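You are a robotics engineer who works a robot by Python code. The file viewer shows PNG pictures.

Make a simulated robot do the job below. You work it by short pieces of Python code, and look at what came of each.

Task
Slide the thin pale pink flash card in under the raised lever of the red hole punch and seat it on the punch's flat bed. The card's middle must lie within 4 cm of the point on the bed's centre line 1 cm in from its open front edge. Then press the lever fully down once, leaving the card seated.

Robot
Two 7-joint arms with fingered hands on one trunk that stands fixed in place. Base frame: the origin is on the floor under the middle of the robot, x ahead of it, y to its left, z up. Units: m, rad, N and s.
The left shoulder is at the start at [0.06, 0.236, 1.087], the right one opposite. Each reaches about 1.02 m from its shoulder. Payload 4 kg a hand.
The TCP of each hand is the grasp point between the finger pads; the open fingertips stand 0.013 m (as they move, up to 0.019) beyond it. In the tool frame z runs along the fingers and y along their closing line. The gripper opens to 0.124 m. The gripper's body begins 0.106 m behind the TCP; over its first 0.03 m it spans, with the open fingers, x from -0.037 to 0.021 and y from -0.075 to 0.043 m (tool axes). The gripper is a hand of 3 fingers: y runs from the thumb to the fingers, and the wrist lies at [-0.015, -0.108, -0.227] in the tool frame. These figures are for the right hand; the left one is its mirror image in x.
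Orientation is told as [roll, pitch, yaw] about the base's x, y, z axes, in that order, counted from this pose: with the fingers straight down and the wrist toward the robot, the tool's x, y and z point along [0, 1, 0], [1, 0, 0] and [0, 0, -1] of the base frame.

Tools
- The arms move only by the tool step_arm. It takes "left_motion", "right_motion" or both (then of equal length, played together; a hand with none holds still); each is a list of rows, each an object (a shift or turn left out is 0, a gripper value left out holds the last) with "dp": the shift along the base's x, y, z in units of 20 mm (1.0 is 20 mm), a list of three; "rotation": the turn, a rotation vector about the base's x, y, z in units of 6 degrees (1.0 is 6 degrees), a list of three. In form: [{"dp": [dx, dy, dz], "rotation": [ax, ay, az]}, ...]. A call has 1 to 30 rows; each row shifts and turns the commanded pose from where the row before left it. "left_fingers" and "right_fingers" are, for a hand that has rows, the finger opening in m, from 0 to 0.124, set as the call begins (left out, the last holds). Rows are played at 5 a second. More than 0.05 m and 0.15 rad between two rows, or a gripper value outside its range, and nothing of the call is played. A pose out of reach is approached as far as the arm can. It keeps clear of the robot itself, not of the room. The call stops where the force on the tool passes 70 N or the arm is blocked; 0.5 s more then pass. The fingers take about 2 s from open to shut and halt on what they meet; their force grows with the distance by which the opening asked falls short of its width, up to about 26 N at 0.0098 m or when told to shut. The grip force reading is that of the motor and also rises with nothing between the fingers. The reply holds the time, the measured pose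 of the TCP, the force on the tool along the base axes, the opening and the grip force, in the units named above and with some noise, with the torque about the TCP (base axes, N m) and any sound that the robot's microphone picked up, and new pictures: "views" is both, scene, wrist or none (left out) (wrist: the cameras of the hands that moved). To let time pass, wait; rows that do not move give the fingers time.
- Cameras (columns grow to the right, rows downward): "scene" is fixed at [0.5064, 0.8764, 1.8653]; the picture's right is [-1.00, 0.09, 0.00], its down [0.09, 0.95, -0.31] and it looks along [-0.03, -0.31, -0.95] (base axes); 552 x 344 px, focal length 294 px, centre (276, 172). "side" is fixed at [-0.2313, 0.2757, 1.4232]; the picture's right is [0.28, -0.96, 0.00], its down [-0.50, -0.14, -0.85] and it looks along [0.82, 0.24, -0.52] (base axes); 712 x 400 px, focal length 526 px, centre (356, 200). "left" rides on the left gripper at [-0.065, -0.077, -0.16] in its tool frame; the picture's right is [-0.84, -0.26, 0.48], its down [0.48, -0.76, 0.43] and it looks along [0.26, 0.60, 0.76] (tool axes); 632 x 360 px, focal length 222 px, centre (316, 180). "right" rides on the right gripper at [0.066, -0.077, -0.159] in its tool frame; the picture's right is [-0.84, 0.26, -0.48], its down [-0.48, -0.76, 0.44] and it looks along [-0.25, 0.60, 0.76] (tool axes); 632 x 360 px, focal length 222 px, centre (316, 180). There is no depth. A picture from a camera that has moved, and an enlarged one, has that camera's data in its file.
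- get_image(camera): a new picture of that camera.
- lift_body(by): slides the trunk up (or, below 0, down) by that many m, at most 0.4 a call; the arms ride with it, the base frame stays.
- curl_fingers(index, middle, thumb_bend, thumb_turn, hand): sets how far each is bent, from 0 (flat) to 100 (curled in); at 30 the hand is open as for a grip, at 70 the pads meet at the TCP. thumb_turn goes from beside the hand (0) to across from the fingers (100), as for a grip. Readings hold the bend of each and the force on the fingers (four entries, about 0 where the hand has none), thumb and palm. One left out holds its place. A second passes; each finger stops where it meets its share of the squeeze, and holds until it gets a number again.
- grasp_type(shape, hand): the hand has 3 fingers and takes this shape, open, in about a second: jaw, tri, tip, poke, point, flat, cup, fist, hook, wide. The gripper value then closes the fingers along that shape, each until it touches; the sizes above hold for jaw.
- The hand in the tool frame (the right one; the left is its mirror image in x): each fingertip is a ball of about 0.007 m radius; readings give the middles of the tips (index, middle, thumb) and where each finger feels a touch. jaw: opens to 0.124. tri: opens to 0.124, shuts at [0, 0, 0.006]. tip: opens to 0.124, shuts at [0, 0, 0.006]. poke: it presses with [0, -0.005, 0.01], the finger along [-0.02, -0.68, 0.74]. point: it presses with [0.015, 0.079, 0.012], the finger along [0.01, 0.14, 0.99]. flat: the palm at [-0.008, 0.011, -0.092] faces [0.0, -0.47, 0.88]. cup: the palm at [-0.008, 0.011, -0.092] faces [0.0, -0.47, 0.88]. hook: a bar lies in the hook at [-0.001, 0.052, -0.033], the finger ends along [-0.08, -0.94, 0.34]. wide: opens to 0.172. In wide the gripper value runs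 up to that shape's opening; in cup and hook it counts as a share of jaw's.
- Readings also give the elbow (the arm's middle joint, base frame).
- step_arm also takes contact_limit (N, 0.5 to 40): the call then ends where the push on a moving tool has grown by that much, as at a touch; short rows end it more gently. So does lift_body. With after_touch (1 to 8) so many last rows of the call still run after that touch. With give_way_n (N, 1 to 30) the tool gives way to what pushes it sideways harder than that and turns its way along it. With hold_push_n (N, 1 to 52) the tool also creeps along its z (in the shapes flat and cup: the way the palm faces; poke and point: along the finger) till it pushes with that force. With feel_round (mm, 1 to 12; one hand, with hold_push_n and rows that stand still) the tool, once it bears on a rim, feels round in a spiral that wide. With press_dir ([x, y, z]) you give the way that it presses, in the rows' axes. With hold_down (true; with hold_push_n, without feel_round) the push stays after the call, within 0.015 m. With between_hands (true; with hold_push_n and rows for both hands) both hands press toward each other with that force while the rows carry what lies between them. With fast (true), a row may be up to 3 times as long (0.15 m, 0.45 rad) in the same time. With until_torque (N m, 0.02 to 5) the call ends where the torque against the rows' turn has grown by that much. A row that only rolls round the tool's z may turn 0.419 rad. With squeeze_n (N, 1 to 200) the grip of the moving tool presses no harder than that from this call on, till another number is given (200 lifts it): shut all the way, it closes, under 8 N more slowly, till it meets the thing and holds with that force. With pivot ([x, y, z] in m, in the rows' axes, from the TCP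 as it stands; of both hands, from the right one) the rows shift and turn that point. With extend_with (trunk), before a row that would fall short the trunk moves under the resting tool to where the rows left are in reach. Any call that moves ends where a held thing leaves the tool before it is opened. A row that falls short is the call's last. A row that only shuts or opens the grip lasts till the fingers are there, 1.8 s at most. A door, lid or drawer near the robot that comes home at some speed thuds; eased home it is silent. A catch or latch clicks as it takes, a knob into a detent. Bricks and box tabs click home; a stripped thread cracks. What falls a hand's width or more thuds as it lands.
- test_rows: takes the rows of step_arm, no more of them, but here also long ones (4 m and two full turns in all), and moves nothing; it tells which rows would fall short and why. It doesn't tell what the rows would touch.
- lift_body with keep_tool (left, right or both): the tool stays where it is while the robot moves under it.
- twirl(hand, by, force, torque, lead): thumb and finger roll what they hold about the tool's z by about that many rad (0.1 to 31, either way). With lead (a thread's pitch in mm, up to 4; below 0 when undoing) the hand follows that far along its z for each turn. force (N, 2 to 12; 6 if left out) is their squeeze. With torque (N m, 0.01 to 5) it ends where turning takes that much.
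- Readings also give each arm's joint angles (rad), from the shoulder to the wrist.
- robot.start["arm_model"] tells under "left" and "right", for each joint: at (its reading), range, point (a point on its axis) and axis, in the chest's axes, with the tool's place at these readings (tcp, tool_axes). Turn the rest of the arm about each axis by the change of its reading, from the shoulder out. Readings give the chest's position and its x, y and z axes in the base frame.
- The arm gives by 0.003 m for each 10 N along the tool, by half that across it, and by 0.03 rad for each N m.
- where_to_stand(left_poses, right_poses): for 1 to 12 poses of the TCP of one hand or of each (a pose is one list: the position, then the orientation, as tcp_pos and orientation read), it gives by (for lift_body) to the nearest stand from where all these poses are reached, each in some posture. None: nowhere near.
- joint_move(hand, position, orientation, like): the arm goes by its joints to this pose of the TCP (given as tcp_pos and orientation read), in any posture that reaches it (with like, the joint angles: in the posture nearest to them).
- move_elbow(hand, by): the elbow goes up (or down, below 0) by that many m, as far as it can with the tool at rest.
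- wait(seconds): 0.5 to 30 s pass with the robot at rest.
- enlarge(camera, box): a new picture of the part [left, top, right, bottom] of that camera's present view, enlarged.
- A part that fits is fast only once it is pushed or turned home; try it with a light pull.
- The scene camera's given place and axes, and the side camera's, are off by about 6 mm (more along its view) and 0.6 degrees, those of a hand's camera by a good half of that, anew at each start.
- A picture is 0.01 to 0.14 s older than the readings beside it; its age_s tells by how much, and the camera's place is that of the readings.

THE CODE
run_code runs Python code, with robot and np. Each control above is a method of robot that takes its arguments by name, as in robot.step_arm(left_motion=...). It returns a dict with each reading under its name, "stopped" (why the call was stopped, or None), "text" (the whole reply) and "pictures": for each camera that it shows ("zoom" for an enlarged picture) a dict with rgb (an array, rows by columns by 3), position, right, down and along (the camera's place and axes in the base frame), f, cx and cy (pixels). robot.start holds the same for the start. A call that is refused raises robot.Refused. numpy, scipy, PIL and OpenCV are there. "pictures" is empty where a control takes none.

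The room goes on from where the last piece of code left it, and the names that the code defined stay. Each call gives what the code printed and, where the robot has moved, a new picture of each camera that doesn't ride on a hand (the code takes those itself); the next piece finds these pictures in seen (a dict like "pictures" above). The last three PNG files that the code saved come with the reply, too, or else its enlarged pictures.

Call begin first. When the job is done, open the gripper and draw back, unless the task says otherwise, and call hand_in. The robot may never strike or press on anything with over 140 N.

Request:
begin()

```text
The code runs in /workdir/runs/start0.
time_s: 0.0
left_tcp_pos: [0.484, 0.5356, 1.0305]
left_orientation: [-0.003, 0.002, -0.001]
left_force: [0.3, 0.4, 0.6]
left_moment: [0.03, -0.03, 0.01]
left_gripper_width: 0.1238
left_grip_force: 0.1
left_shape: jaw
left_bend: [30.0, 30.0, 30.0, 98.0]
left_finger forces: [0.1, 0.1, 0.0, 0.1, 0.0, 0.1]
left_fingertips: [[-0.0085, 0.0686, 0.0043], [0.0081, 0.0695, 0.0044], [0.001, -0.0692, 0.0018]]
left_joint angles: [0.641, 0.007, -0.003, 2.019, 0.351, 0.428, -1.031]
left_elbow: [0.0954, 0.3952, 1.4534]
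right_tcp_pos: [0.6865, 0.0213, 0.9562]
right_orientation: [-0.004, 0.003, 0.0]
right_force: [-0.7, -0.4, -0.5]
right_moment: [0.05, 0.0, 0.04]
right_gripper_width: 0.1238
right_grip_force: 0.0
right_shape: jaw
right_bend: [30.0, 30.0, 30.0, 98.0]
right_finger forces: [0.0, 0.0, 0.0, 0.1, 0.0, 0.0]
right_fingertips: [[0.0087, 0.0691, 0.0046], [-0.0095, 0.0693, 0.0044], [0.0008, -0.0691, 0.0017]]
right_joint angles: [-0.45, 0.761, 0.021, 1.655, -1.236, 0.59, 1.37]
right_elbow: [0.3305, -0.2033, 1.3785]
trunk travel left (down, up): [-0.45, 0.14]
chest position: [0.0018, 0.0012, 1.0858]
chest axes: [[1.0, -0.0002, -0.0018], [0.0002, 1.0, -0.0011], [0.0018, 0.0011, 1.0]]
at 0 s; pictures: scene, side
```

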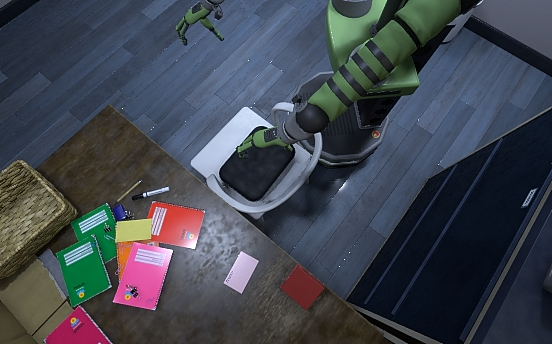

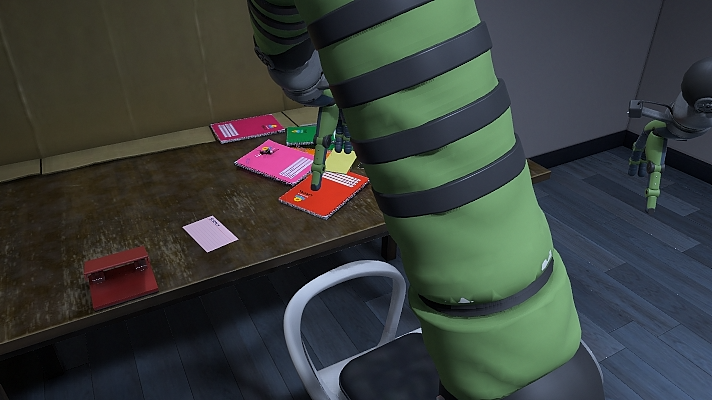

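```python
from PIL import Image
import json
print({k:v for k,v in robot.start.items() if k not in ('pictures','text')})
def sv(p,name):
    Image.fromarray(np.asarray(p['rgb']).astype('uint8')).save(name)
r=robot.enlarge(camera='scene',box=[210,235,340,325]); z1=r['pictures']['zoom']; sv(z1,'a.png')
print({k:v for k,v in z1.items() if k!='rgb'}, z1['rgb'].shape)
r=robot.enlarge(camera='side',box=[65,225,185,325]); z2=r['pictures']['zoom']; sv(z2,'b.png')
print({k:v for k,v in z2.items() if k!='rgb'}, z2['rgb'].shape)
r=robot.enlarge(camera='side',box=[150,190,280,290]); z3=r['pictures']['zoom']; sv(z3,'c.png')
print({k:v for k,v in z3.items() if k!='rgb'}, z3['rgb'].shape)
```

```text
{'stopped': None, 'time_s': 0.0, 'left_tcp_pos': [0.484, 0.5356, 1.0305], 'left_orientation': [-0.003, 0.002, -0.001], 'left_force': [0.3, 0.4, 0.6], 'left_moment': [0.03, -0.03, 0.01], 'left_gripper_width': 0.1238, 'left_grip_force': 0.1, 'left_shape': 'jaw', 'left_bend': [30.0, 30.0, 30.0, 98.0], 'left_finger forces': [0.1, 0.1, 0.0, 0.1, 0.0, 0.1], 'left_fingertips': [[-0.0085, 0.0686, 0.0043], [0.0081, 0.0695, 0.0044], [0.001, -0.0692, 0.0018]], 'left_joint angles': [0.641, 0.007, -0.003, 2.019, 0.351, 0.428, -1.031], 'left_elbow': [0.0954, 0.3952, 1.4534], 'right_tcp_pos': [0.6865, 0.0213, 0.9562], 'right_orientation': [-0.004, 0.003, 0.0], 'right_force': [-0.7, -0.4, -0.5], 'right_moment': [0.05, 0.0, 0.04], 'right_gripper_width': 0.1238, 'right_grip_force': 0.0, 'right_shape': 'jaw', 'right_bend': [30.0, 30.0, 30.0, 98.0], 'right_finger forces': [0.0, 0.0, 0.0, 0.1, 0.0, 0.0], 'right_fingertips': [[0.0087, 0.0691, 0.0046], [-0.0095, 0.0693, 0.0044], [0.0008, -0.0691, 0.0017]], 'right_joint angles': [-0.45, 0.761, 0.021, 1.655, -1.236, 0.59, 1.37], 'right_elbow': [0.3305, -0.2033, 1.3785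], 'trunk travel left (down, up)': [-0.45, 0.14], 'chest position': [0.0018, 0.0012, 1.0858], 'chest axes': [[1.0, -0.0002, -0.0018], [0.0002, 1.0, -0.0011], [0.0018, 0.0011, 1.0]], 'arm_model': {'left': {'at': [0.64001, 0.00628, -0.00384, 2.0197, 0.35116, 0.42778, -1.03097], 'range': [[-2.25147, 2.25147], [-1.46608, 2.05949], [-2.56563, 2.56563], [0.03491, 2.56563], [-2.86234, 2.86234], [-2.00713, 2.00713], [-3.00197, 3.00197]], 'point': [[0.0584, 0.1755, -0.1611], [0.0581, 0.2344, 0.0007], [0.0585, 0.2755, 0.1126], [0.0908, 0.3937, 0.3656], [0.1901, 0.4579, 0.3243], [0.3718, 0.5479, 0.1738], [0.4141, 0.5479, 0.118]], 'axis': [[-0.0017, 0.3418, 0.9398], [-0.5967, 0.7538, -0.2752], [-0.0033, -0.3453, -0.9385], [-0.5997, 0.7517, -0.2745], [-0.7195, -0.3564, 0.5961], [-0.6836, 0.5149, -0.5173], [-0.6038, -0.0009, 0.7971]], 'slides': [False, False, False, False, False, False, False], 'tcp': [0.48, 0.533, -0.0527], 'tool_axes': [[0.0002, 1.0, 0.0013], [1.0, -0.0002, 0.0025], [0.0025, 0.0013, -1.0]]}, 'right': {'at': [-0.44977, 0.76131, 0.02059, 1.6537, -1.23657, 0.58957, 1.37043], 'range': [[-2.25147, 2.25147], [-1.46608, 2.05949], [-2.56563, 2.56563], [0.03491, 2.56563], [-2.86234, 2.86234], [-2.00713, 2.00713], [-3.00197, 3.00197]], 'point': [[0.0584, -0.1776, -0.1615], [0.0581, -0.2368, 0.0001], [0.132, -0.2329, 0.0936], [0.3298, -0.2022, 0.2909], [0.4263, -0.1343, 0.2492], [0.5754, 0.0035, 0.0989], [0.6176, 0.0036, 0.0431]], 'axis': [[0.0017, 0.344, -0.939], [-0.4353, 0.8456, 0.309], [0.6199, 0.0327, 0.784], [-0.4487, 0.8344, 0.3201], [0.5902, 0.5456, -0.595], [-0.7812, 0.2, -0.5914], [0.6038, 0.001, -0.7972]], 'slides': [False, False, False, False, False, False, False], 'tcp': [0.6835, 0.0189, -0.1275], 'tool_axes': [[0.0001, 1.0, 0.0013], [1.0, -0.0001, 0.0025], [0.0025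, 0.0013, -1.0]]}}}
{'position': array([0.5064, 0.8764, 1.8653]), 'right': array([-0.9957,  0.0925,  0.    ]), 'down': array([ 0.0879,  0.9459, -0.3123]), 'along': array([-0.0289, -0.311 , -0.95  ]), 'f': 1125.0, 'cx': 279.8, 'cy': -240.8, 'age_s': 0.083} (344, 552, 3)
{'position': array([-0.2313,  0.2757,  1.4232]), 'right': array([ 0.2761, -0.9611,  0.    ]), 'down': array([-0.5008, -0.1438, -0.8535]), 'along': array([ 0.8204,  0.2356, -0.521 ]), 'f': 2103.8, 'cx': 1280.0, 'cy': -100.0, 'age_s': 0.064} (400, 712, 3)
{'position': array([-0.2313,  0.2757,  1.4232]), 'right': array([ 0.2761, -0.9611,  0.    ]), 'down': array([-0.5008, -0.1438, -0.8535]), 'along': array([ 0.8204,  0.2356, -0.521 ]), 'f': 2103.8, 'cx': 920.0, 'cy': 40.0, 'age_s': 0.064} (400, 712, 3)
at 0 s; pictures: a.png, b.png, c.png
```

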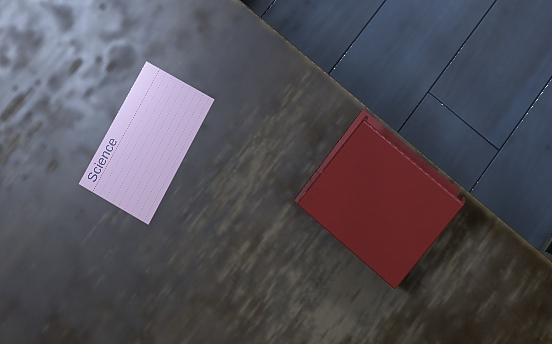

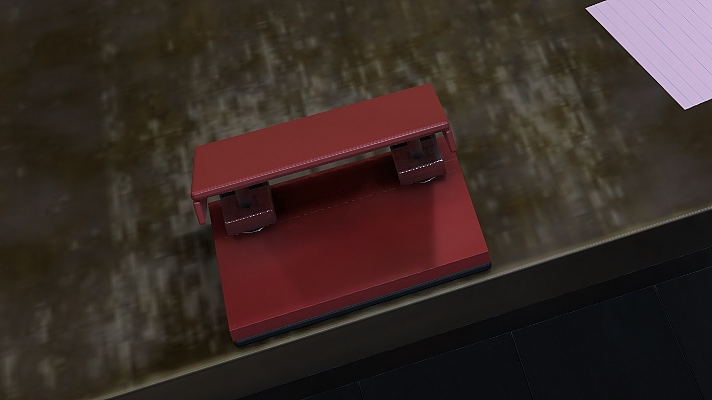

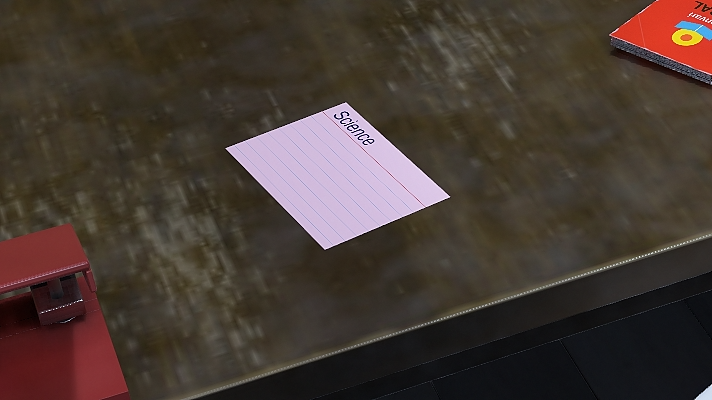

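```python
def ray(p,u,v):
    d=np.array(p['along'])+np.array(p['right'])*(u-p['cx'])/p['f']+np.array(p['down'])*(v-p['cy'])/p['f']
    return np.array(p['position']),d/np.linalg.norm(d)
def tri(*obs):
    A=np.zeros((3,3));b=np.zeros(3);R=[]
    for p,u,v in obs:
        o,d=ray(p,u,v);M=np.eye(3)-np.outer(d,d);A+=M;b+=M@o;R.append((o,M))
    x=np.linalg.solve(A,b)
    return x.round(4),[round(float(np.linalg.norm(M@(x-o))),4) for o,M in R]
def onz(p,u,v,z):
    o,d=ray(p,u,v);return o+d*(z-o[2])/d[2]
def proj(p,X):
    X=np.array(X)-np.array(p['position']);z=X@np.array(p['along'])
    return np.array([p['cx']+p['f']*(X@np.array(p['right']))/z,p['cy']+p['f']*(X@np.array(p['down']))/z])
np.set_printoptions(precision=4,suppress=True)
print('card')
for a,b in [((146.5,61.5),(450,197)),((214,99.5),(325,249.5)),((148.5,224.5),(225,149)),((79,184),(346,102))]:
    print(tri((z1,*a),(z3,*b)))
print('lever')
for a,b in [((368,117),(445,120)),((464,204),(192,192)),((396,289),(195,147)),((303,203),(431,85))]:
    print(tri((z1,*a),(z2,*b)))
print('bed', tri((z1,363,110),(z2,489,252)))
```

```text
card
(array([0.6309, 0.8014, 0.7242]), [0.0002, 0.0002])
(array([0.5672, 0.8437, 0.7247]), [0.0005, 0.0005])
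(array([0.6371, 0.9497, 0.7252]), [0.0001, 0.0001])
(array([0.7013, 0.9073, 0.7252]), [0.001, 0.001])
lever
(array([0.4262, 0.8747, 0.8147]), [0.0016, 0.0016])
(array([0.3507, 0.9546, 0.8124]), [0.0021, 0.0021])
(array([0.4158, 1.0204, 0.7747]), [0.0012, 0.0012])
(array([0.4919, 0.941 , 0.7746]), [0.0007, 0.0007])
bed (array([0.4245, 0.8675, 0.7362]), [0.0014, 0.0014])
at 0 s; pictures: none, as the robot has not moved
```

```python
ZT=0.725
print('edge side', [onz(z2,u,v,ZT) for u,v in [(110,397),(400,300),(712,205)]], [onz(z3,u,v,ZT) for u,v in [(200,397),(712,235)]])
print('edge scene',[onz(z1,u,v,ZT) for u,v in [(240,0),(330,74),(551,258)]])
for z in (0.736,0.738,0.74):
    print(z,'bed',[onz(z2,u,v,z) for u,v in [(229,331),(488,251),(214,228),(456,160)]])
print('base bottom',[onz(z2,u,v,ZT) for u,v in [(237,347),(491,268)]])
r=robot.enlarge(camera='side',box=[80,243,165,312]); z4=r['pictures']['zoom']; 
Image.fromarray(np.clip((z4['rgb']/255.)**0.6*255,0,255).astype('uint8')).resize((1424,800),Image.LANCZOS).save('a.png')
r=robot.get_image(camera='left'); l0=r['pictures']['left']; sv(l0,'b.png')
r=robot.get_image(camera='right'); r0=r['pictures']['right']; sv(r0,'c.png')
```

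```text
edge side [array([0.2987, 0.9869, 0.725 ]), array([0.3917, 0.8993, 0.725 ]), array([0.4978, 0.7893, 0.725 ])] [array([0.4408, 0.8421, 0.725 ]), array([0.6374, 0.6449, 0.725 ])]
edge scene [array([0.5346, 0.751 , 0.725 ]), array([0.4528, 0.83  , 0.725 ]), array([0.2655, 1.0133, 0.725 ])]
0.736 bed [array([0.3414, 0.9534, 0.736 ]), array([0.4243, 0.8697, 0.736 ]), array([0.4016, 1.0113, 0.736 ]), array([0.4821, 0.9276, 0.736 ])]
0.738 bed [array([0.3397, 0.9515, 0.738 ]), array([0.4224, 0.868 , 0.738 ]), array([0.3998, 1.0092, 0.738 ]), array([0.48  , 0.9257, 0.738 ])]
0.74 bed [array([0.338 , 0.9495, 0.74  ]), array([0.4205, 0.8662, 0.74  ]), array([0.398 , 1.0071, 0.74  ]), array([0.4779, 0.9238, 0.74  ])]
base bottom [array([0.3424, 0.9532, 0.725 ]), array([0.4241, 0.8704, 0.725 ])]
at 0 s; pictures: a.png, b.png, c.png
```

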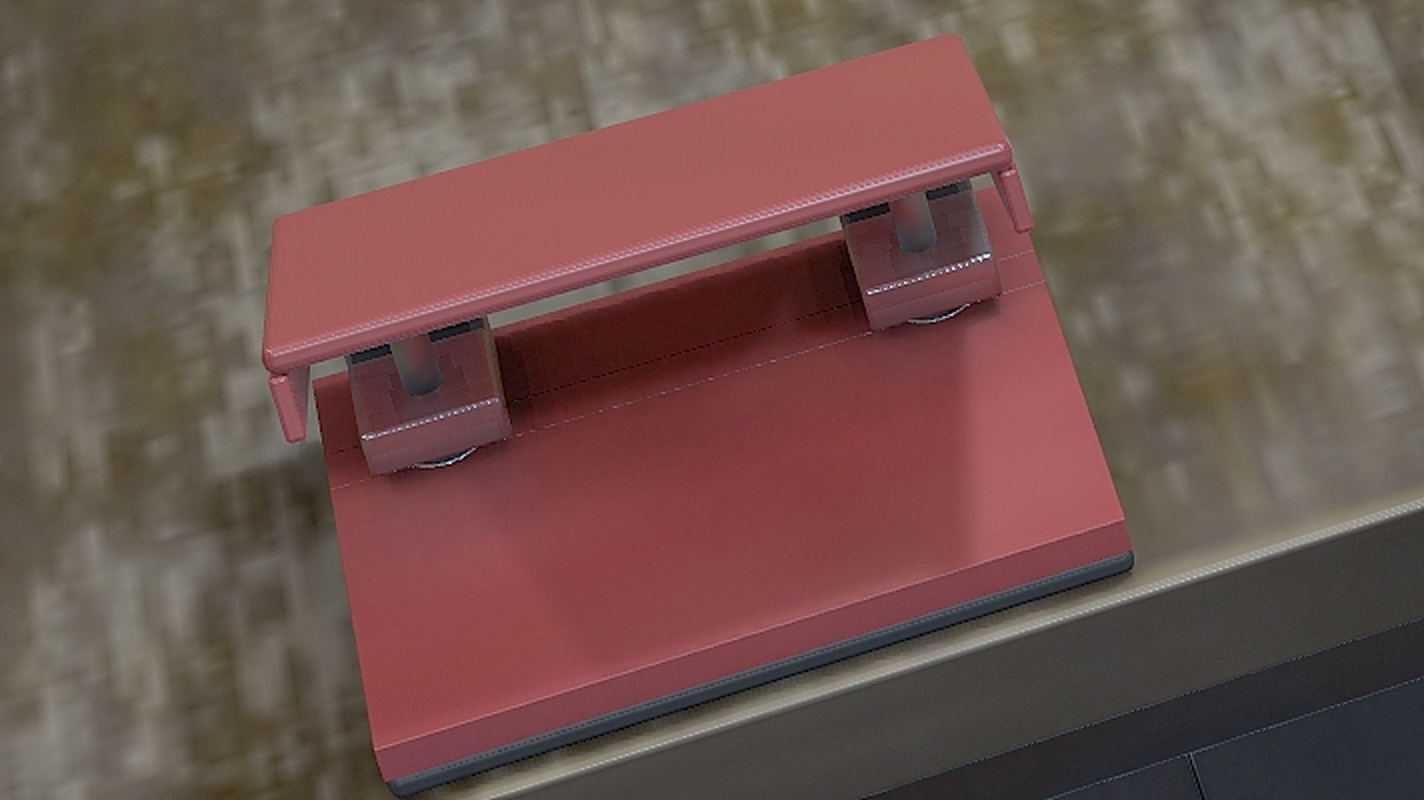

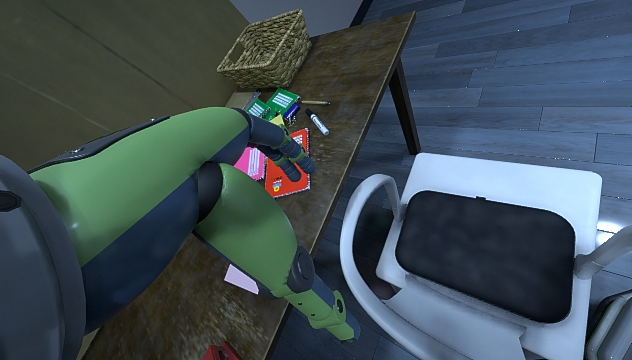

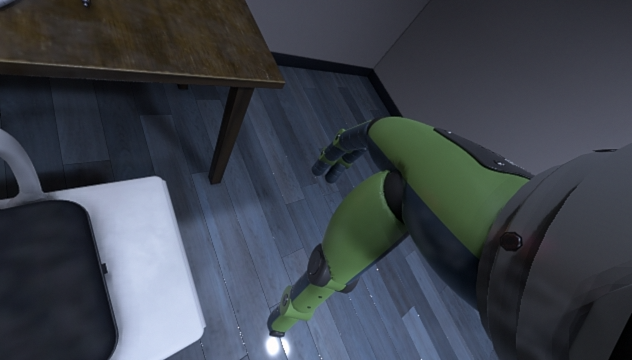

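```python
from scipy.spatial.transform import Rotation as Ro
R0=np.array([[0,1,0],[1,0,0],[0,0,-1.]]).T
def o2R(o): return Ro.from_euler('xyz',o).as_matrix()@R0
def R2o(R): return Ro.from_matrix(R@R0.T).as_euler('xyz')
th=np.radians(45.2)
N=np.array([np.cos(th),np.sin(th),0]); E=np.array([-np.sin(th),np.cos(th),0]); Z=np.array([0,0,1.])
def T(X): X=np.array(X); return np.array([X@N,X@E,X[2]])
def B(n,e,z): return n*N+e*E+z*Z
for z in (0.737,):
    for nm,(u,v) in dict(FL=(375,750),FR=(1124,519),line1L=(330,489),line1R=(1044,282),line2L=(326,453),line2R=(1034,252),backL=(314,380),ring1=(443,465),ring2=(935,321)).items():
        print(nm,T(onz(z4,u/2,v/2,z)))
print('edge',[T(x) for x in [[0.2987,0.9869,0.725],[0.4978,0.7893,0.725],[0.4408,0.8421,0.725],[0.6374,0.6449,0.725],[0.5346,0.751,0.725],[0.2655,1.0133,0.725]]])
print('card',[T(x) for x in [[0.6309,0.8014,0.7242],[0.5672,0.8437,0.7247],[0.6371,0.9497,0.7252],[0.7013,0.9073,0.7252]]])
print('lever',[T(x) for x in [[0.4262,0.8747,0.8147],[0.3507,0.9546,0.8124],[0.4158,1.0204,0.7747],[0.4919,0.941,0.7746]]])
S0=robot.start['pictures']
# chair arc: epipolar check
for (u,v) in [(300,296),(330,278),(370,266),(292,325)]:
    print((u,v),[(z,onz(S0['side'],u,v,z)[:2].round(3),proj(S0['scene'],onz(S0['side'],u,v,z)).round()) for z in (0.55,0.6,0.65,0.7,0.75)])
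def Rgrip(yaw,pitch=0,thumb_up=True):
    z=np.array([np.cos(yaw)*np.cos(pitch),np.sin(yaw)*np.cos(pitch),-np.sin(pitch)])
    up=np.array([np.cos(yaw)*np.sin(pitch),np.sin(yaw)*np.sin(pitch),np.cos(pitch)])
    y=-up if thumb_up else up
    return np.array([np.cross(y,z),y,z]).T
def Rdown(yaw): return o2R([0,0,yaw])
for nm,p,R in [('slide0',[0.65,0.9,0.74],Rdown(np.radians(56))),('grip',B(0.875,0.15,0.725),Rgrip(th)),('ins',B(0.88,0.37,0.738),Rgrip(th)),('grip2',B(0.875,0.15,0.725),Rgrip(th,0,False)),('ins2',B(0.88,0.37,0.738),Rgrip(th,0,False)),('press',B(0.94,0.37,0.8),Rdown(th))]:
    r=robot.where_to_stand(left_poses=[list(map(float,p))+list(map(float,R2o(R)))]); print(nm,R2o(R),r['text'])
```

```text
FL [0.9158 0.4292 0.737 ]
FR [0.9147 0.3118 0.737 ]
line1L [0.9887 0.4285 0.737 ]
line1R [0.9874 0.311  0.737 ]
line2L [0.9992 0.4281 0.737 ]
line2R [0.9971 0.3109 0.737 ]
backL [1.0214 0.4278 0.737 ]
ring1 [0.986  0.4109 0.737 ]
ring2 [0.9854 0.33   0.737 ]
edge [array([0.9107, 0.4835, 0.725 ]), array([0.9108, 0.2029, 0.725 ]), array([0.9081, 0.2806, 0.725 ]), array([0.9067, 0.0021, 0.725 ]), array([0.9096, 0.1498, 0.725 ]), array([0.9061, 0.5256, 0.725 ])]
card [array([1.0132, 0.117 , 0.7242]), array([0.9983, 0.192 , 0.7247]), array([1.1228, 0.2171, 0.7252]), array([1.138 , 0.1417, 0.7252])]
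lever [array([0.921 , 0.3139, 0.8147]), array([0.9245, 0.4238, 0.8124]), array([1.017 , 0.424 , 0.7747]), array([1.0143, 0.314 , 0.7746])]
(300, 296) [(0.55, array([0.671, 0.678]), array([235., 225.])), (0.6, array([0.62 , 0.655]), array([245., 217.])), (0.65, array([0.568, 0.632]), array([256., 209.])), (0.7, array([0.516, 0.609]), array([267., 200.])), (0.75, array([0.465, 0.586]), array([280., 190.]))]
(330, 278) [(0.55, array([0.756, 0.629]), array([215., 216.])), (0.6, array([0.7  , 0.608]), array([226., 209.])), (0.65, array([0.643, 0.588]), array([237., 200.])), (0.7, array([0.587, 0.568]), array([249., 191.])), (0.75, array([0.53 , 0.548]), array([262., 182.]))]
(370, 266) [(0.55, array([0.832, 0.543]), array([198., 199.])), (0.6, array([0.771, 0.527]), array([209., 192.])), (0.65, array([0.71 , 0.512]), array([221., 184.])), (0.7, array([0.649, 0.497]), array([233., 176.])), (0.75, array([0.589, 0.481]), array([246., 167.]))]
(292, 325) [(0.55, array([0.574, 0.66 ]), array([256., 219.])), (0.6, array([0.528, 0.638]), array([266., 212.])), (0.65, array([0.482, 0.616]), array([276., 203.])), (0.7, array([0.436, 0.594]), array([287., 194.])), (0.75, array([0.39 , 0.572]), array([298., 185.]))]
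slide0 [0.     0.     0.9774] by: None
solution.py:74: UserWarning: Gimbal lock detected. Setting third angle to zero since it is not possible to uniquely determine all angles.
grip [2.3527 1.5708 0.    ] by: 0.0
ins [2.3527 1.5708 0.    ] by: 0.0
grip2 [ 0.7889 -1.5708  0.    ] by: -0.1
ins2 [ 0.7889 -1.5708  0.    ] by: -0.2
press [0.     0.     0.7889] by: 0.0
at 0 s; pictures: scene, side
```

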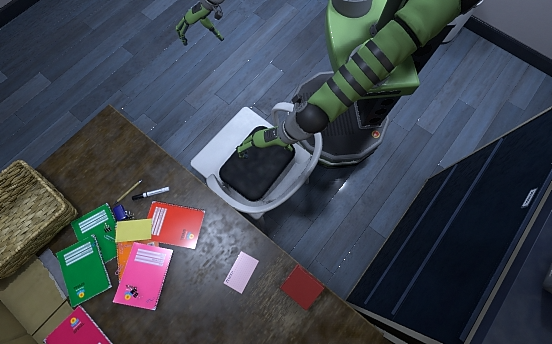

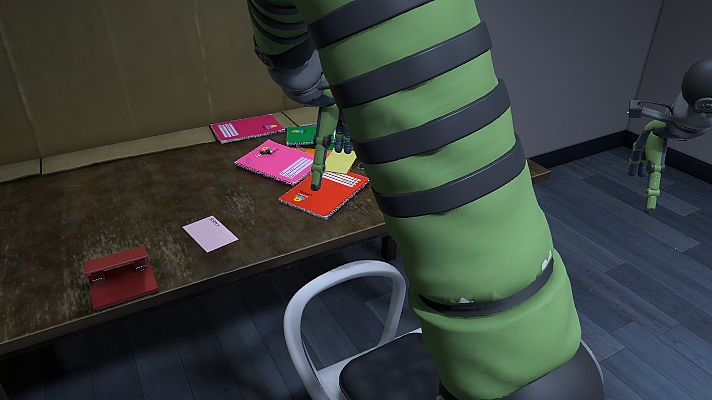

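```python
import warnings; warnings.filterwarnings('ignore')
def Rlean(yaw,lean): return Rgrip(yaw,np.pi/2-lean,False)
for n in (1.03,1.05,1.07,1.09):
  for lean in (0,10,20,30):
    p=B(n,0.165,0.735);R=Rlean(np.radians(52),np.radians(lean))
    r=robot.where_to_stand(left_poses=[list(map(float,p))+list(map(float,R2o(R)))]); print(n,lean,r['text'])
r=robot.enlarge(camera='scene',box=[170,90,350,290]); z5=r['pictures']['zoom']; sv(z5,'a.png')
print({k:v for k,v in z5.items() if k!='rgb'})
```

```text
1.03 0 by: -0.1
1.03 10 by: -0.1
1.03 20 by: -0.1
1.03 30 by: -0.1
1.05 0 by: -0.1
1.05 10 by: -0.1
1.05 20 by: -0.1
1.05 30 by: -0.2
1.07 0 by: None
1.07 10 by: -0.1
1.07 20 by: -0.1
1.07 30 by: -0.2
1.09 0 by: None
1.09 10 by: None
1.09 20 by: -0.1
1.09 30 by: -0.2
{'position': array([0.5064, 0.8764, 1.8653]), 'right': array([-0.9957,  0.0925,  0.    ]), 'down': array([ 0.0879,  0.9459, -0.3123]), 'along': array([-0.0289, -0.311 , -0.95  ]), 'f': 506.2, 'cx': 303.5, 'cy': 141.0, 'age_s': 0.083}
at 0 s; pictures: scene, side, a.png
```

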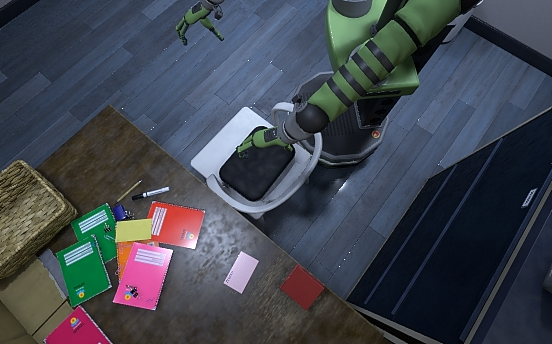

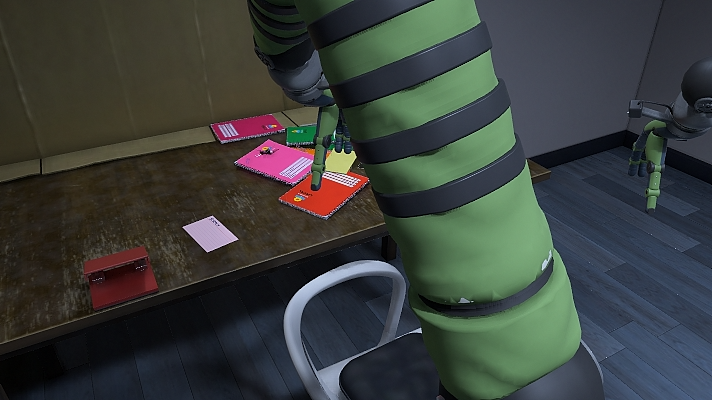

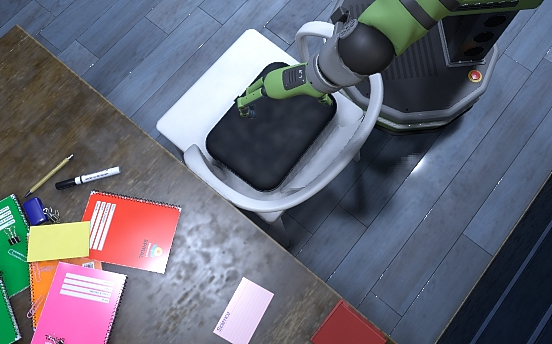

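```python
last={}
def upd(r):
    global last; last=r; return r
def pose(r=None):
    r=r or last; return np.array(r['left_tcp_pos']),o2R(r['left_orientation'])
def show(r=None):
    r=r or last; p,R=pose(r)
    print('t',r['time_s'],'stop',r['stopped'],'T',T(p),'o',r['left_orientation'],'F',T(r['left_force']).round(2),'w',r['left_gripper_width'],'gf',r['left_grip_force'],'ff',r['left_finger forces'])
def rows_to(p1,R1,step=0.02,astep=0.1,p0=None,Ra=None,nmin=1):
    if p0 is None: p0,Ra=pose()
    dp=np.array(p1)-p0; rv=Ro.from_matrix(R1@Ra.T).as_rotvec() if R1 is not None else np.zeros(3)
    n=int(max(nmin,np.ceil(np.linalg.norm(dp)/step),np.ceil(np.linalg.norm(rv)/astep)))
    return [{'dp':list(map(float,dp/n/0.02)),'rotation':list(map(float,rv/n/np.radians(6)))} for _ in range(n)]
def go(p1,R1=None,step=0.02,astep=0.1,nmin=1,hold=0,**kw):
    rows=rows_to(p1,R1,step,astep,nmin=nmin)+[{'dp':[0,0,0]}]*hold
    while rows:
        r=upd(robot.step_arm(left_motion=rows[:30],**kw)); rows=rows[30:]
        if r['stopped']: break
    show(); return r
def tips(r=None):
    r=r or last; p,R=pose(r); return np.array([T(p+R@np.array(t)) for t in r['left_fingertips']])
upd(robot.lift_body(by=-0.1)); show()
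yaw0=np.radians(56.5)
rows=rows_to(B(1.045,0.163,0.80),Rdown(yaw0))
print(robot.test_rows(left_motion=rows)['text'])
r=go(B(1.045,0.163,0.80),Rdown(yaw0),left_fingers=0.035,views='wrist')
print(r['text']); print(tips()); sv(r['pictures']['left'],'a.png')
```

```text
t 1.9 stop None T [0.721  0.035  0.9314] o [-0.003, 0.002, -0.001] F [-0.71  0.29  0.8 ] w 0.1238 gf 0.0 ff [0.0, 0.1, 0.0, 0.0, 0.0, 0.1]
every row is in reach
left fingertips at the last pose, as now bent (base frame): [[0.664, 0.907, 0.796], [0.65, 0.916, 0.796], [0.581, 0.796, 0.799]]
t 6.9 stop None T [1.0431 0.163  0.8002] o [0.009, -0.001, 0.988] F [0.92 0.63 0.7 ] w 0.0352 gf 0.0 ff [0.1, 0.0, 0.0, 0.0, 0.0, 0.0]
time_s: 6.9
left_tcp_pos: [0.6193, 0.855, 0.8002]
left_orientation: [0.009, -0.001, 0.988]
left_force: [0.2, 1.1, 0.7]
left_moment: [-0.02, 0.03, -0.04]
left_gripper_width: 0.0352
left_grip_force: 0.0
left_shape: jaw
left_bend: [59.0, 59.0, 58.0, 100.0]
left_finger forces: [0.1, 0.0, 0.0, 0.0, 0.0, 0.0]
left_fingertips: [[-0.0081, 0.024, 0.0047], [0.0086, 0.0245, 0.0049], [-0.0001, -0.0257, 0.0078]]
left_joint angles: [0.506, 0.887, -0.658, 0.922, 0.267, 0.52, 0.04]
left_elbow: [0.3342, 0.4807, 1.1363]
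right_tcp_pos: [0.6864, 0.0215, 0.8567]
right_orientation: [-0.004, 0.003, 0.0]
right_force: [-0.7, -0.7, -0.9]
right_moment: [-0.03, 0.01, -0.01]
right_gripper_width: 0.1238
right_grip_force: 0.0
right_shape: jaw
right_bend: [30.0, 30.0, 30.0, 98.0]
right_finger forces: [0.0, 0.1, 0.1, 0.1, 0.0, 0.0]
right_fingertips: [[0.0087, 0.0691, 0.0046], [-0.0095, 0.0693, 0.0044], [0.0008, -0.0691, 0.0017]]
right_joint angles: [-0.45, 0.759, 0.019, 1.656, -1.236, 0.59, 1.37]
right_elbow: [0.33, -0.2035, 1.2831]
left joints allow a turn about the tool's z of: [0.873, -0.873]
trunk travel left (down, up): [-0.35, 0.24]
chest position: [0.0018, 0.0017, 0.9871]
chest axes: [[1.0, 0.0, -0.0024], [0.0, 1.0, -0.0016], [0.0024, 0.0016, 1.0]]
[[1.0682 0.1599 0.7955]
 [1.0654 0.1763 0.7954]
 [1.0179 0.1579 0.7924]]
at 7 s; pictures: scene, side, a.png
```

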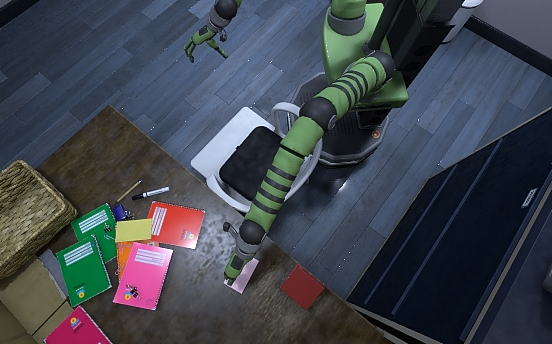

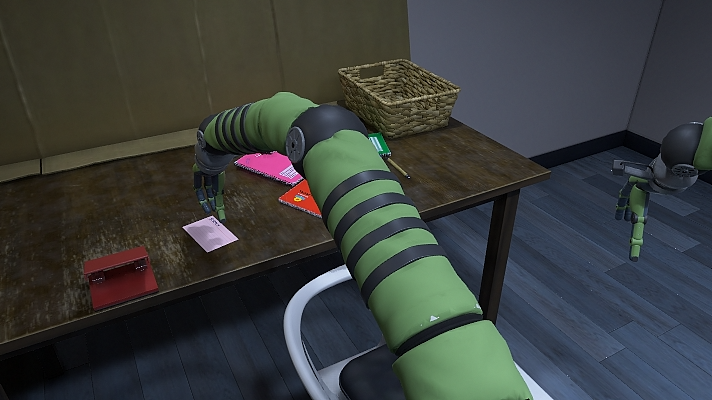

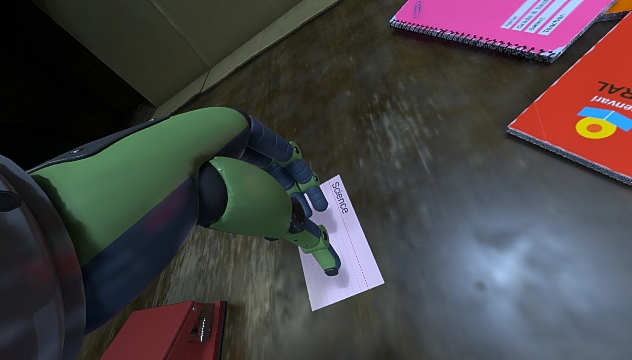

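```python
for (u,v) in [(339,175),(384.5,283),(312,311)]:
    print(T(onz(r['pictures']['left'],u,v,ZT)))
Rs=Rlean(yaw0,np.radians(-3.4))
rows=rows_to(B(1.050,0.1635,0.735),Rs); print(robot.test_rows(left_motion=rows)['text'])
r=go(B(1.050,0.1635,0.755),Rs,step=0.012); print(tips())
r=go(B(1.050,0.1635,0.730),None,step=0.0015,contact_limit=3,views='wrist'); print(tips())
r2=upd(robot.wait(seconds=0.6)); show(); print(tips())
sv(r['pictures']['left'],'a.png')
```

```text
[1.1395 0.1627 0.725 ]
[1.0053 0.1365 0.725 ]
[0.99   0.2175 0.725 ]
every row is in reach
left fingertips at the last pose, as now bent (base frame): [[0.644, 0.874, 0.729], [0.63, 0.884, 0.729], [0.61, 0.838, 0.729]]
t 8.2 stop None T [1.0477 0.1622 0.7543] o [-0.008, 0.059, 0.989] F [-0.35  0.35  1.3 ] w 0.0352 gf 0.1 ff [1.3, 0.1, 0.0, 0.1, 0.0, 0.0]
[[1.0726 0.1589 0.7483]
 [1.0697 0.1754 0.7479]
 [1.0222 0.1568 0.748 ]]
t 9.6 stop stopped in row 5 (left hand): the force on the tool changed by as much as was asked; the commanded pose now lies on the row's line, as far along as the tool got T [1.0491 0.1619 0.7531] o [-0.008, 0.059, 0.989] F [-0.14  0.14  2.4 ] w 0.0339 gf 0.0 ff [1.9, 0.1, 0.0, 0.0, 0.0, 0.0]
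[[1.0756 0.1592 0.7469]
 [1.0704 0.1752 0.746 ]
 [1.0253 0.157  0.7465]]
t 10.2 stop None T [1.0494 0.1618 0.7536] o [-0.007, 0.058, 0.985] F [ 0.57 -0.14  3.4 ] w 0.0342 gf 0.0 ff [3.1, 0.0, 0.0, 0.1, 0.1, 0.0]
[[1.0758 0.1591 0.7474]
 [1.0707 0.1751 0.7466]
 [1.0245 0.1567 0.7466]]
at 10 s; pictures: scene, side, a.png
```

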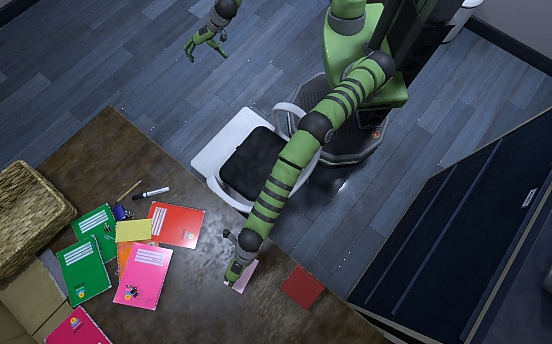

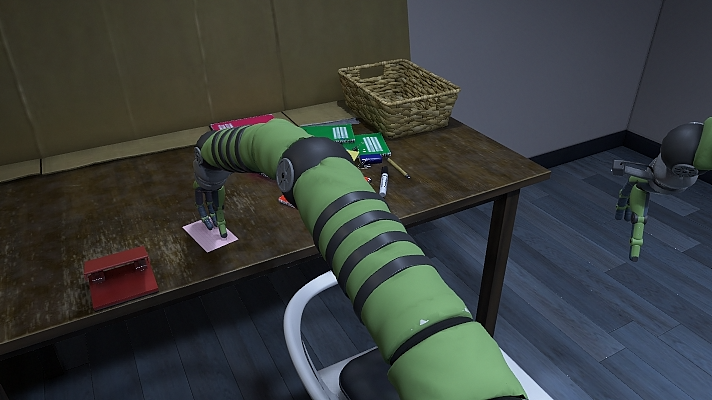

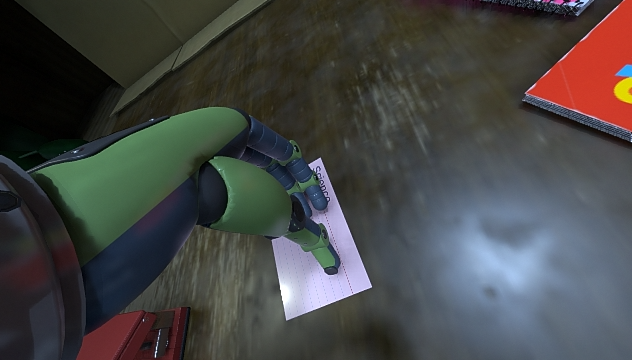

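```python
ZT=0.740
print(last['text'])
pl=r['pictures']['left']
for (u,v) in [(320,158),(372,287),(286.5,320)]:
    print(T(onz(pl,u,v,ZT)))
q=robot.enlarge(camera='side',box=[165,195,255,265]); z6=q['pictures']['zoom']; sv(z6,'a.png')
q=robot.enlarge(camera='left',box=[240,140,420,330]); z7=q['pictures']['zoom']; sv(z7,'b.png')
```

```text
time_s: 10.2
left_tcp_pos: [0.6246, 0.8586, 0.7536]
left_orientation: [-0.007, 0.058, 0.985]
left_force: [0.5, 0.3, 3.4]
left_mean force: [-0.2, -0.22, 2.22]
left_moment: [0.06, -0.04, -0.01]
left_gripper_width: 0.0342
left_grip_force: 0.0
left_shape: jaw
left_bend: [58.0, 59.0, 59.0, 100.0]
left_finger forces: [3.1, 0.0, 0.0, 0.1, 0.1, 0.0]
left_fingertips: [[-0.0078, 0.0257, 0.0048], [0.0089, 0.0239, 0.0056], [-0.0001, -0.0249, 0.0085]]
left_touch: [[-0.0082, 0.0252, 0.0135], -, -]
left_joint angles: [0.59, 0.997, -0.614, 0.764, 0.29, 0.604, 0.045]
left_elbow: [0.3381, 0.5039, 1.0901]
right_tcp_pos: [0.6864, 0.0214, 0.8567]
right_orientation: [-0.004, 0.003, 0.0]
right_force: [0.6, -0.2, -0.4]
right_mean force: [-0.07, -0.08, -0.12]
right_moment: [-0.02, 0.03, -0.01]
right_gripper_width: 0.1238
right_grip_force: 0.0
right_shape: jaw
right_bend: [30.0, 30.0, 30.0, 98.0]
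right_finger forces: [0.0, 0.0, 0.1, 0.1, 0.0, 0.1]
right_fingertips: [[0.0087, 0.0691, 0.0046], [-0.0095, 0.0693, 0.0044], [0.0008, -0.0691, 0.0017]]
right_joint angles: [-0.45, 0.759, 0.019, 1.656, -1.236, 0.59, 1.37]
right_elbow: [0.3343, -0.1997, 1.2766]
trunk travel left (down, up): [-0.351, 0.239]
chest position: [0.0017, 0.0016, 0.9871]
chest axes: [[1.0, 0.0, -0.0023], [0.0, 1.0, -0.0015], [0.0023, 0.0015, 1.0]]
[1.13   0.1589 0.74  ]
[1.0031 0.1331 0.74  ]
[0.9883 0.2091 0.74  ]
at 10 s; pictures: a.png, b.png
```

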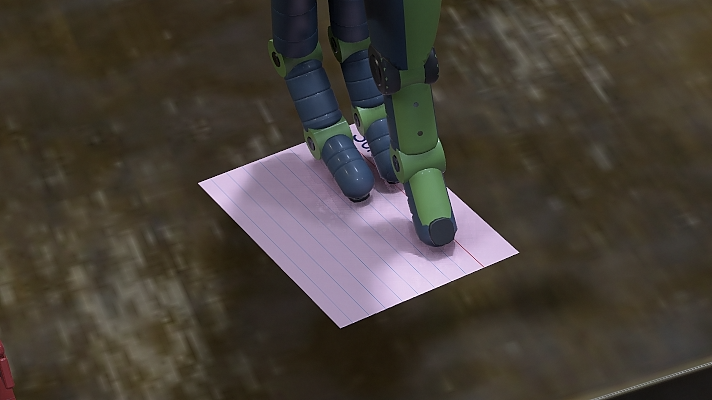

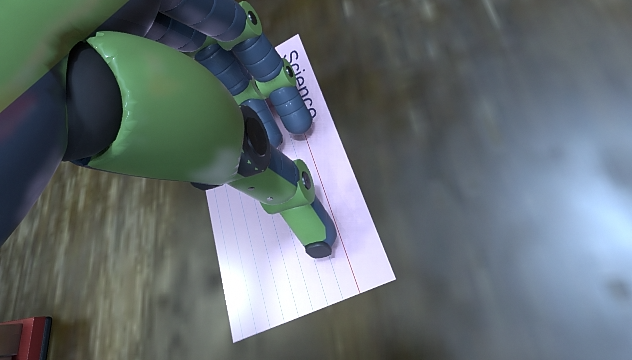

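```python
p,R=pose()
r=upd(robot.step_arm(left_motion=[{'dp':[0,0,0]}]*5,hold_push_n=5,press_dir=[0,0,-1])); show(); print(tips()); print(r.get('left_touch'))
p,R=pose()
Rs2=Rlean(th,np.radians(-3.4))
r=go(p+B(-0.06,0.015,0),Rs2,step=0.004,hold_push_n=5,press_dir=[0,0,-1],views='wrist'); print(tips()); print(r.get('left_touch'))
sv(r['pictures']['left'],'a.png'); pl=r['pictures']['left']
q=robot.enlarge(camera='side',box=[150,195,280,295]); z6=q['pictures']['zoom']; sv(z6,'b.png')
```

```text
t 11.8 stop None T [1.0498 0.1619 0.7528] o [-0.007, 0.053, 0.989] F [-1.27  0.15  4.9 ] w 0.035 gf 0.2 ff [4.5, 0.4, 0.0, 0.0, 0.3, 0.1]
[[1.0744 0.1582 0.7467]
 [1.0712 0.1752 0.7459]
 [1.0251 0.1567 0.7456]]
[[-0.0067, 0.024, 0.0124], [0.0132, 0.0214, 0.0122], None]
t 15.5 stop None T [0.9899 0.1769 0.7549] o [-0.002, 0.059, 0.791] F [1.56 1.27 4.8 ] w 0.0343 gf 0.0 ff [5.4, 0.1, 0.0, 0.0, 0.0, 0.1]
[[1.015  0.1689 0.749 ]
 [1.0147 0.1865 0.7483]
 [0.9646 0.1768 0.7479]]
[[-0.0071, 0.0237, 0.0132], None, None]
at 15 s; pictures: scene, side, a.png, b.png
```

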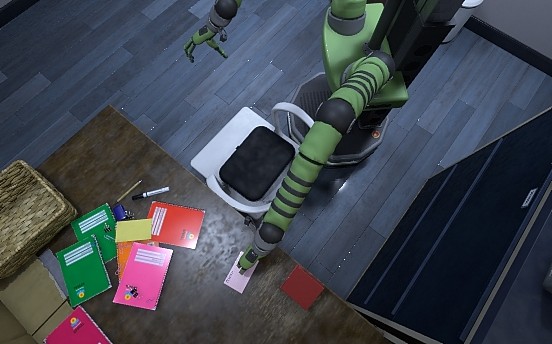

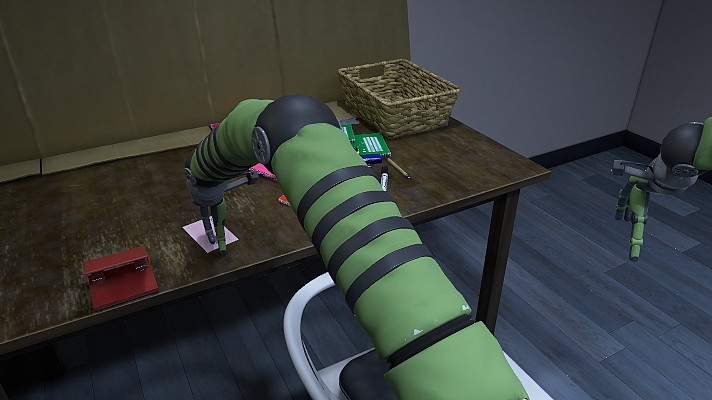

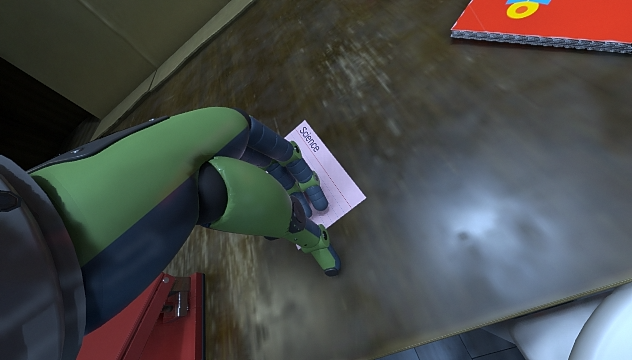

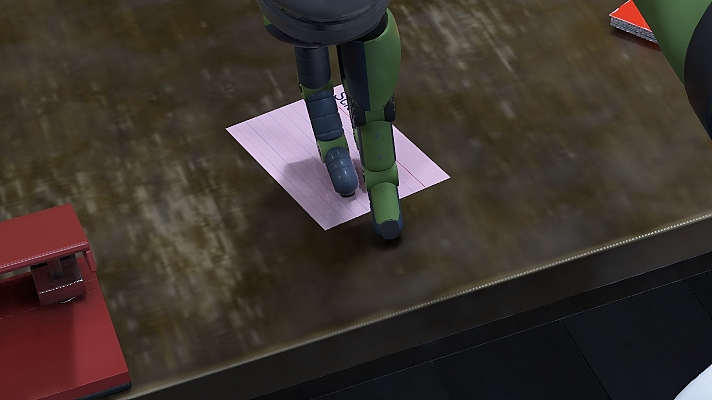

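```python
for (u,v) in [(304.5,120.5),(366,197)]:
    print(T(onz(pl,u,v,ZT)))
print('edge',[T(onz(pl,u,v,ZT)) for u,v in [(372,358),(500,319),(630,280)]])
p,R=pose()
r=go(B(0.95,0.18,0.83),Rdown(yaw0),step=0.015)
r=upd(robot.grasp_type(shape='flat',hand='left')); show(); print(r['left_fingertips'],r['left_bend']); print(tips())
q=robot.get_image(camera='left'); pl=q['pictures']['left']; sv(pl,'a.png')
q=robot.enlarge(camera='side',box=[140,150,300,280]); z6=q['pictures']['zoom']; sv(z6,'b.png')
```

```text
[1.1294 0.1597 0.74  ]
[1.0037 0.1339 0.74  ]
edge [array([0.8998, 0.1766, 0.74  ]), array([0.8999, 0.0967, 0.74  ]), array([0.8997, 0.0359, 0.74  ])]
t 17.2 stop None T [0.9492 0.1814 0.8268] o [0.005, 0.006, 0.982] F [ 0.71 -0.14  0.  ] w 0.0342 gf 0.0 ff [0.1, 0.0, 0.0, 0.0, 0.0, 0.0]
t 18.1 stop None T [0.9492 0.1815 0.8268] o [0.006, 0.007, 0.982] F [ 0.14 -0.71  0.4 ] w 0.0 gf 0.0 ff [0.0, 0.1, 0.0, 0.1, 0.0, 0.0]
[[-0.0119, 0.12, -0.0247], [0.0109, 0.1242, -0.0107], [-0.0549, 0.0765, -0.0525]] [0.0, 5.0, 93.0, 5.0]
[[1.0695 0.1927 0.8506]
 [1.0691 0.2159 0.8367]
 [1.0353 0.142  0.8784]]
at 18 s; pictures: scene, side, a.png, b.png
```

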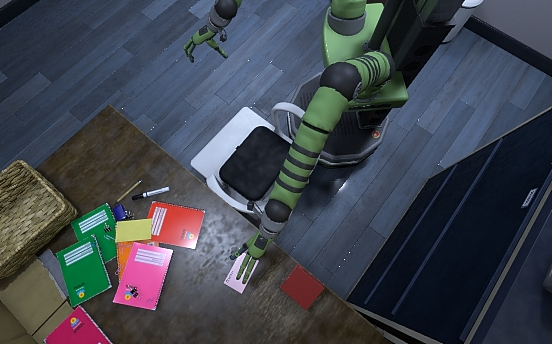

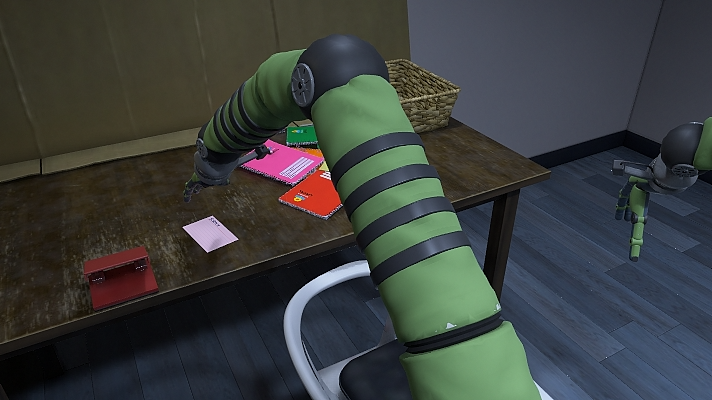

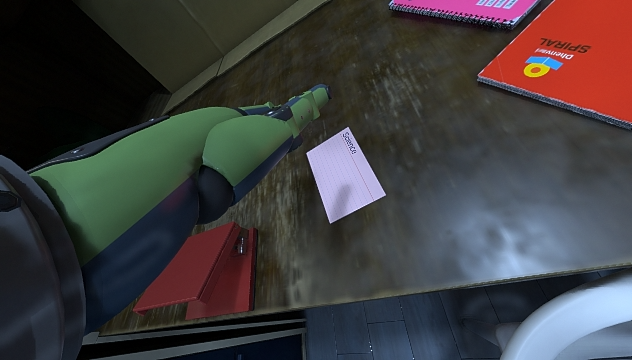

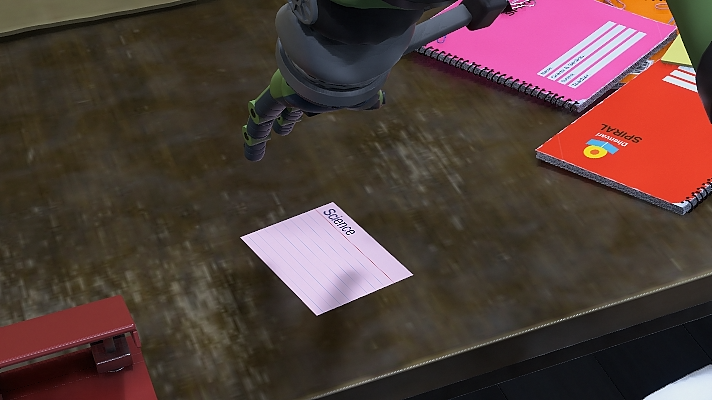

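```python
print('card',[T(onz(pl,u,v,ZT)) for u,v in [(348.5,127),(386,195),(330,223.5),(306.5,153)]])
r=upd(robot.wait(seconds=0.6)); print(r['left_fingertips'],r['left_bend'])
r=upd(robot.curl_fingers(index=8,middle=8,hand='left')); print(r['left_fingertips'],r['left_bend'])
r=upd(robot.wait(seconds=0.6)); print(r['left_fingertips'],r['left_bend']); print(tips())
q=robot.get_image(camera='left'); pl=q['pictures']['left']; sv(pl,'a.png')
```

```text
card [array([1.1308, 0.1575, 0.74  ]), array([1.0044, 0.1331, 0.74  ]), array([0.9896, 0.2091, 0.74  ]), array([1.1166, 0.2336, 0.74  ])]
[[-0.0114, 0.1206, -0.0256], [0.0106, 0.133, -0.0196], [-0.0481, 0.0807, -0.0539]] [0.0, 0.0, 98.0, 0.0]
[[-0.0113, 0.1089, -0.0151], [0.01, 0.1176, -0.0068], [-0.0481, 0.0807, -0.0539]] [8.0, 8.0, 100.0, 0.0]
[[-0.0113, 0.1089, -0.0151], [0.01, 0.1176, -0.0068], [-0.0481, 0.0807, -0.0539]] [8.0, 8.0, 100.0, 0.0]
[[1.0583 0.1913 0.841 ]
 [1.0627 0.2139 0.8327]
 [1.038  0.1496 0.8797]]
at 20 s; pictures: scene, side, a.png
```

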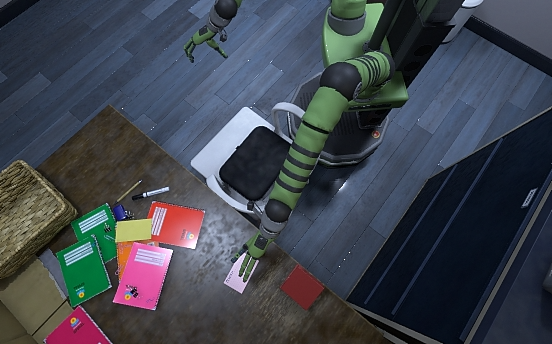

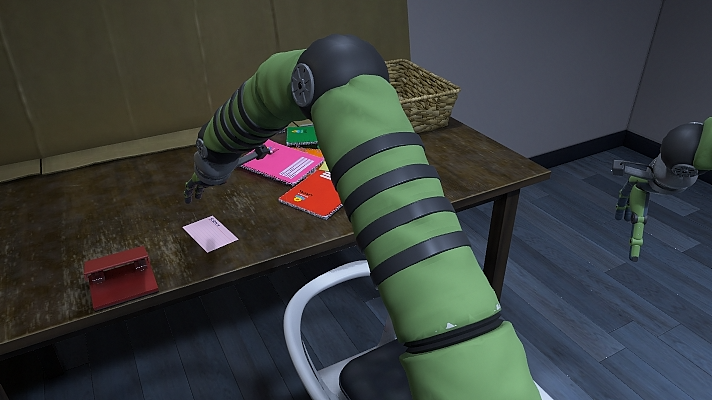

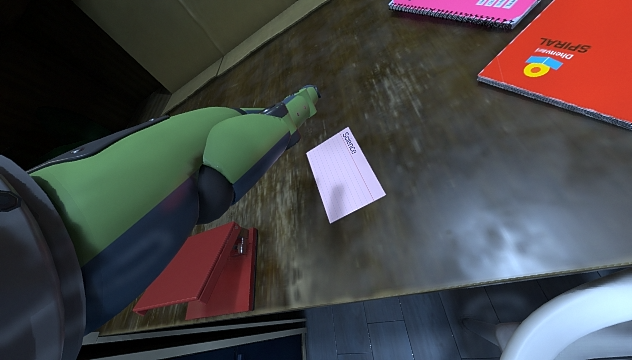

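```python
r=upd(robot.curl_fingers(index=8,middle=3,hand='left')); print(r['left_fingertips'],r['left_bend'])
ft=np.array(r['left_fingertips']); mid=ft[:2].mean(0)
Rd=Rdown(np.radians(56.2))
tgt=B(1.088,0.189,0.765)-Rd@mid
r=go(tgt,Rd,step=0.012); print(tips())
p,R=pose()
r=go(p+[0,0,-0.025],None,step=0.0015,contact_limit=2.5); print(tips(),r.get('left_touch'))
r=upd(robot.step_arm(left_motion=[{'dp':[0,0,0]}]*6,hold_push_n=4,press_dir=[0,0,-1],views='wrist')); show(); print(tips(),r.get('left_touch'),r['left_fingertips'])
sv(r['pictures']['left'],'a.png')
q=robot.enlarge(camera='side',box=[150,180,280,280]); z6=q['pictures']['zoom']; sv(z6,'b.png')
```

```text
[[-0.0113, 0.1089, -0.0151], [0.0106, 0.1267, -0.0155], [-0.0481, 0.0807, -0.0539]] [8.0, 3.0, 100.0, 0.0]
t 23.1 stop None T [0.9738 0.1655 0.7495] o [-0.001, 0.005, 0.981] F [-0.14  0.28  0.6 ] w 0.0463 gf 0.0 ff [0.0, 0.1, 0.0, 0.0, 0.0, 0.1]
[[1.083  0.1752 0.7641]
 [1.0963 0.2001 0.7644]
 [1.0625 0.1338 0.803 ]]
t 26.9 stop stopped in row 17 (left hand): the force on the tool changed by as much as was asked; the commanded pose now lies on the row's line, as far along as the tool got T [0.9722 0.1677 0.7311] o [0.0, -0.013, 0.982] F [1.27 0.28 4.5 ] w 0.0468 gf 1.8 ff [0.9, 2.5, 0.0, 0.0, 0.0, 0.1]
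[[1.0793 0.1774 0.7455]
 [1.0933 0.2032 0.7455]
 [1.06   0.1358 0.786 ]] [[-0.0107, 0.1078, -0.0074], [0.011, 0.1242, -0.0069], None]
t 28.8 stop None T [0.9724 0.1657 0.7288] o [-0.002, -0.014, 0.983] F [-0.85  0.14  2.9 ] w 0.0459 gf 1.4 ff [2.0, 1.4, 0.0, 0.0, 0.0, 0.0]
[[1.0815 0.1753 0.7465]
 [1.0949 0.2013 0.7463]
 [1.0601 0.1341 0.7839]] [[-0.0121, 0.1091, -0.01], [0.0103, 0.1279, -0.0106], None] [[-0.0117, 0.1091, -0.0162], [0.0112, 0.1273, -0.0157], [-0.0481, 0.0807, -0.0539]]
at 29 s; pictures: scene, side, a.png, b.png
```

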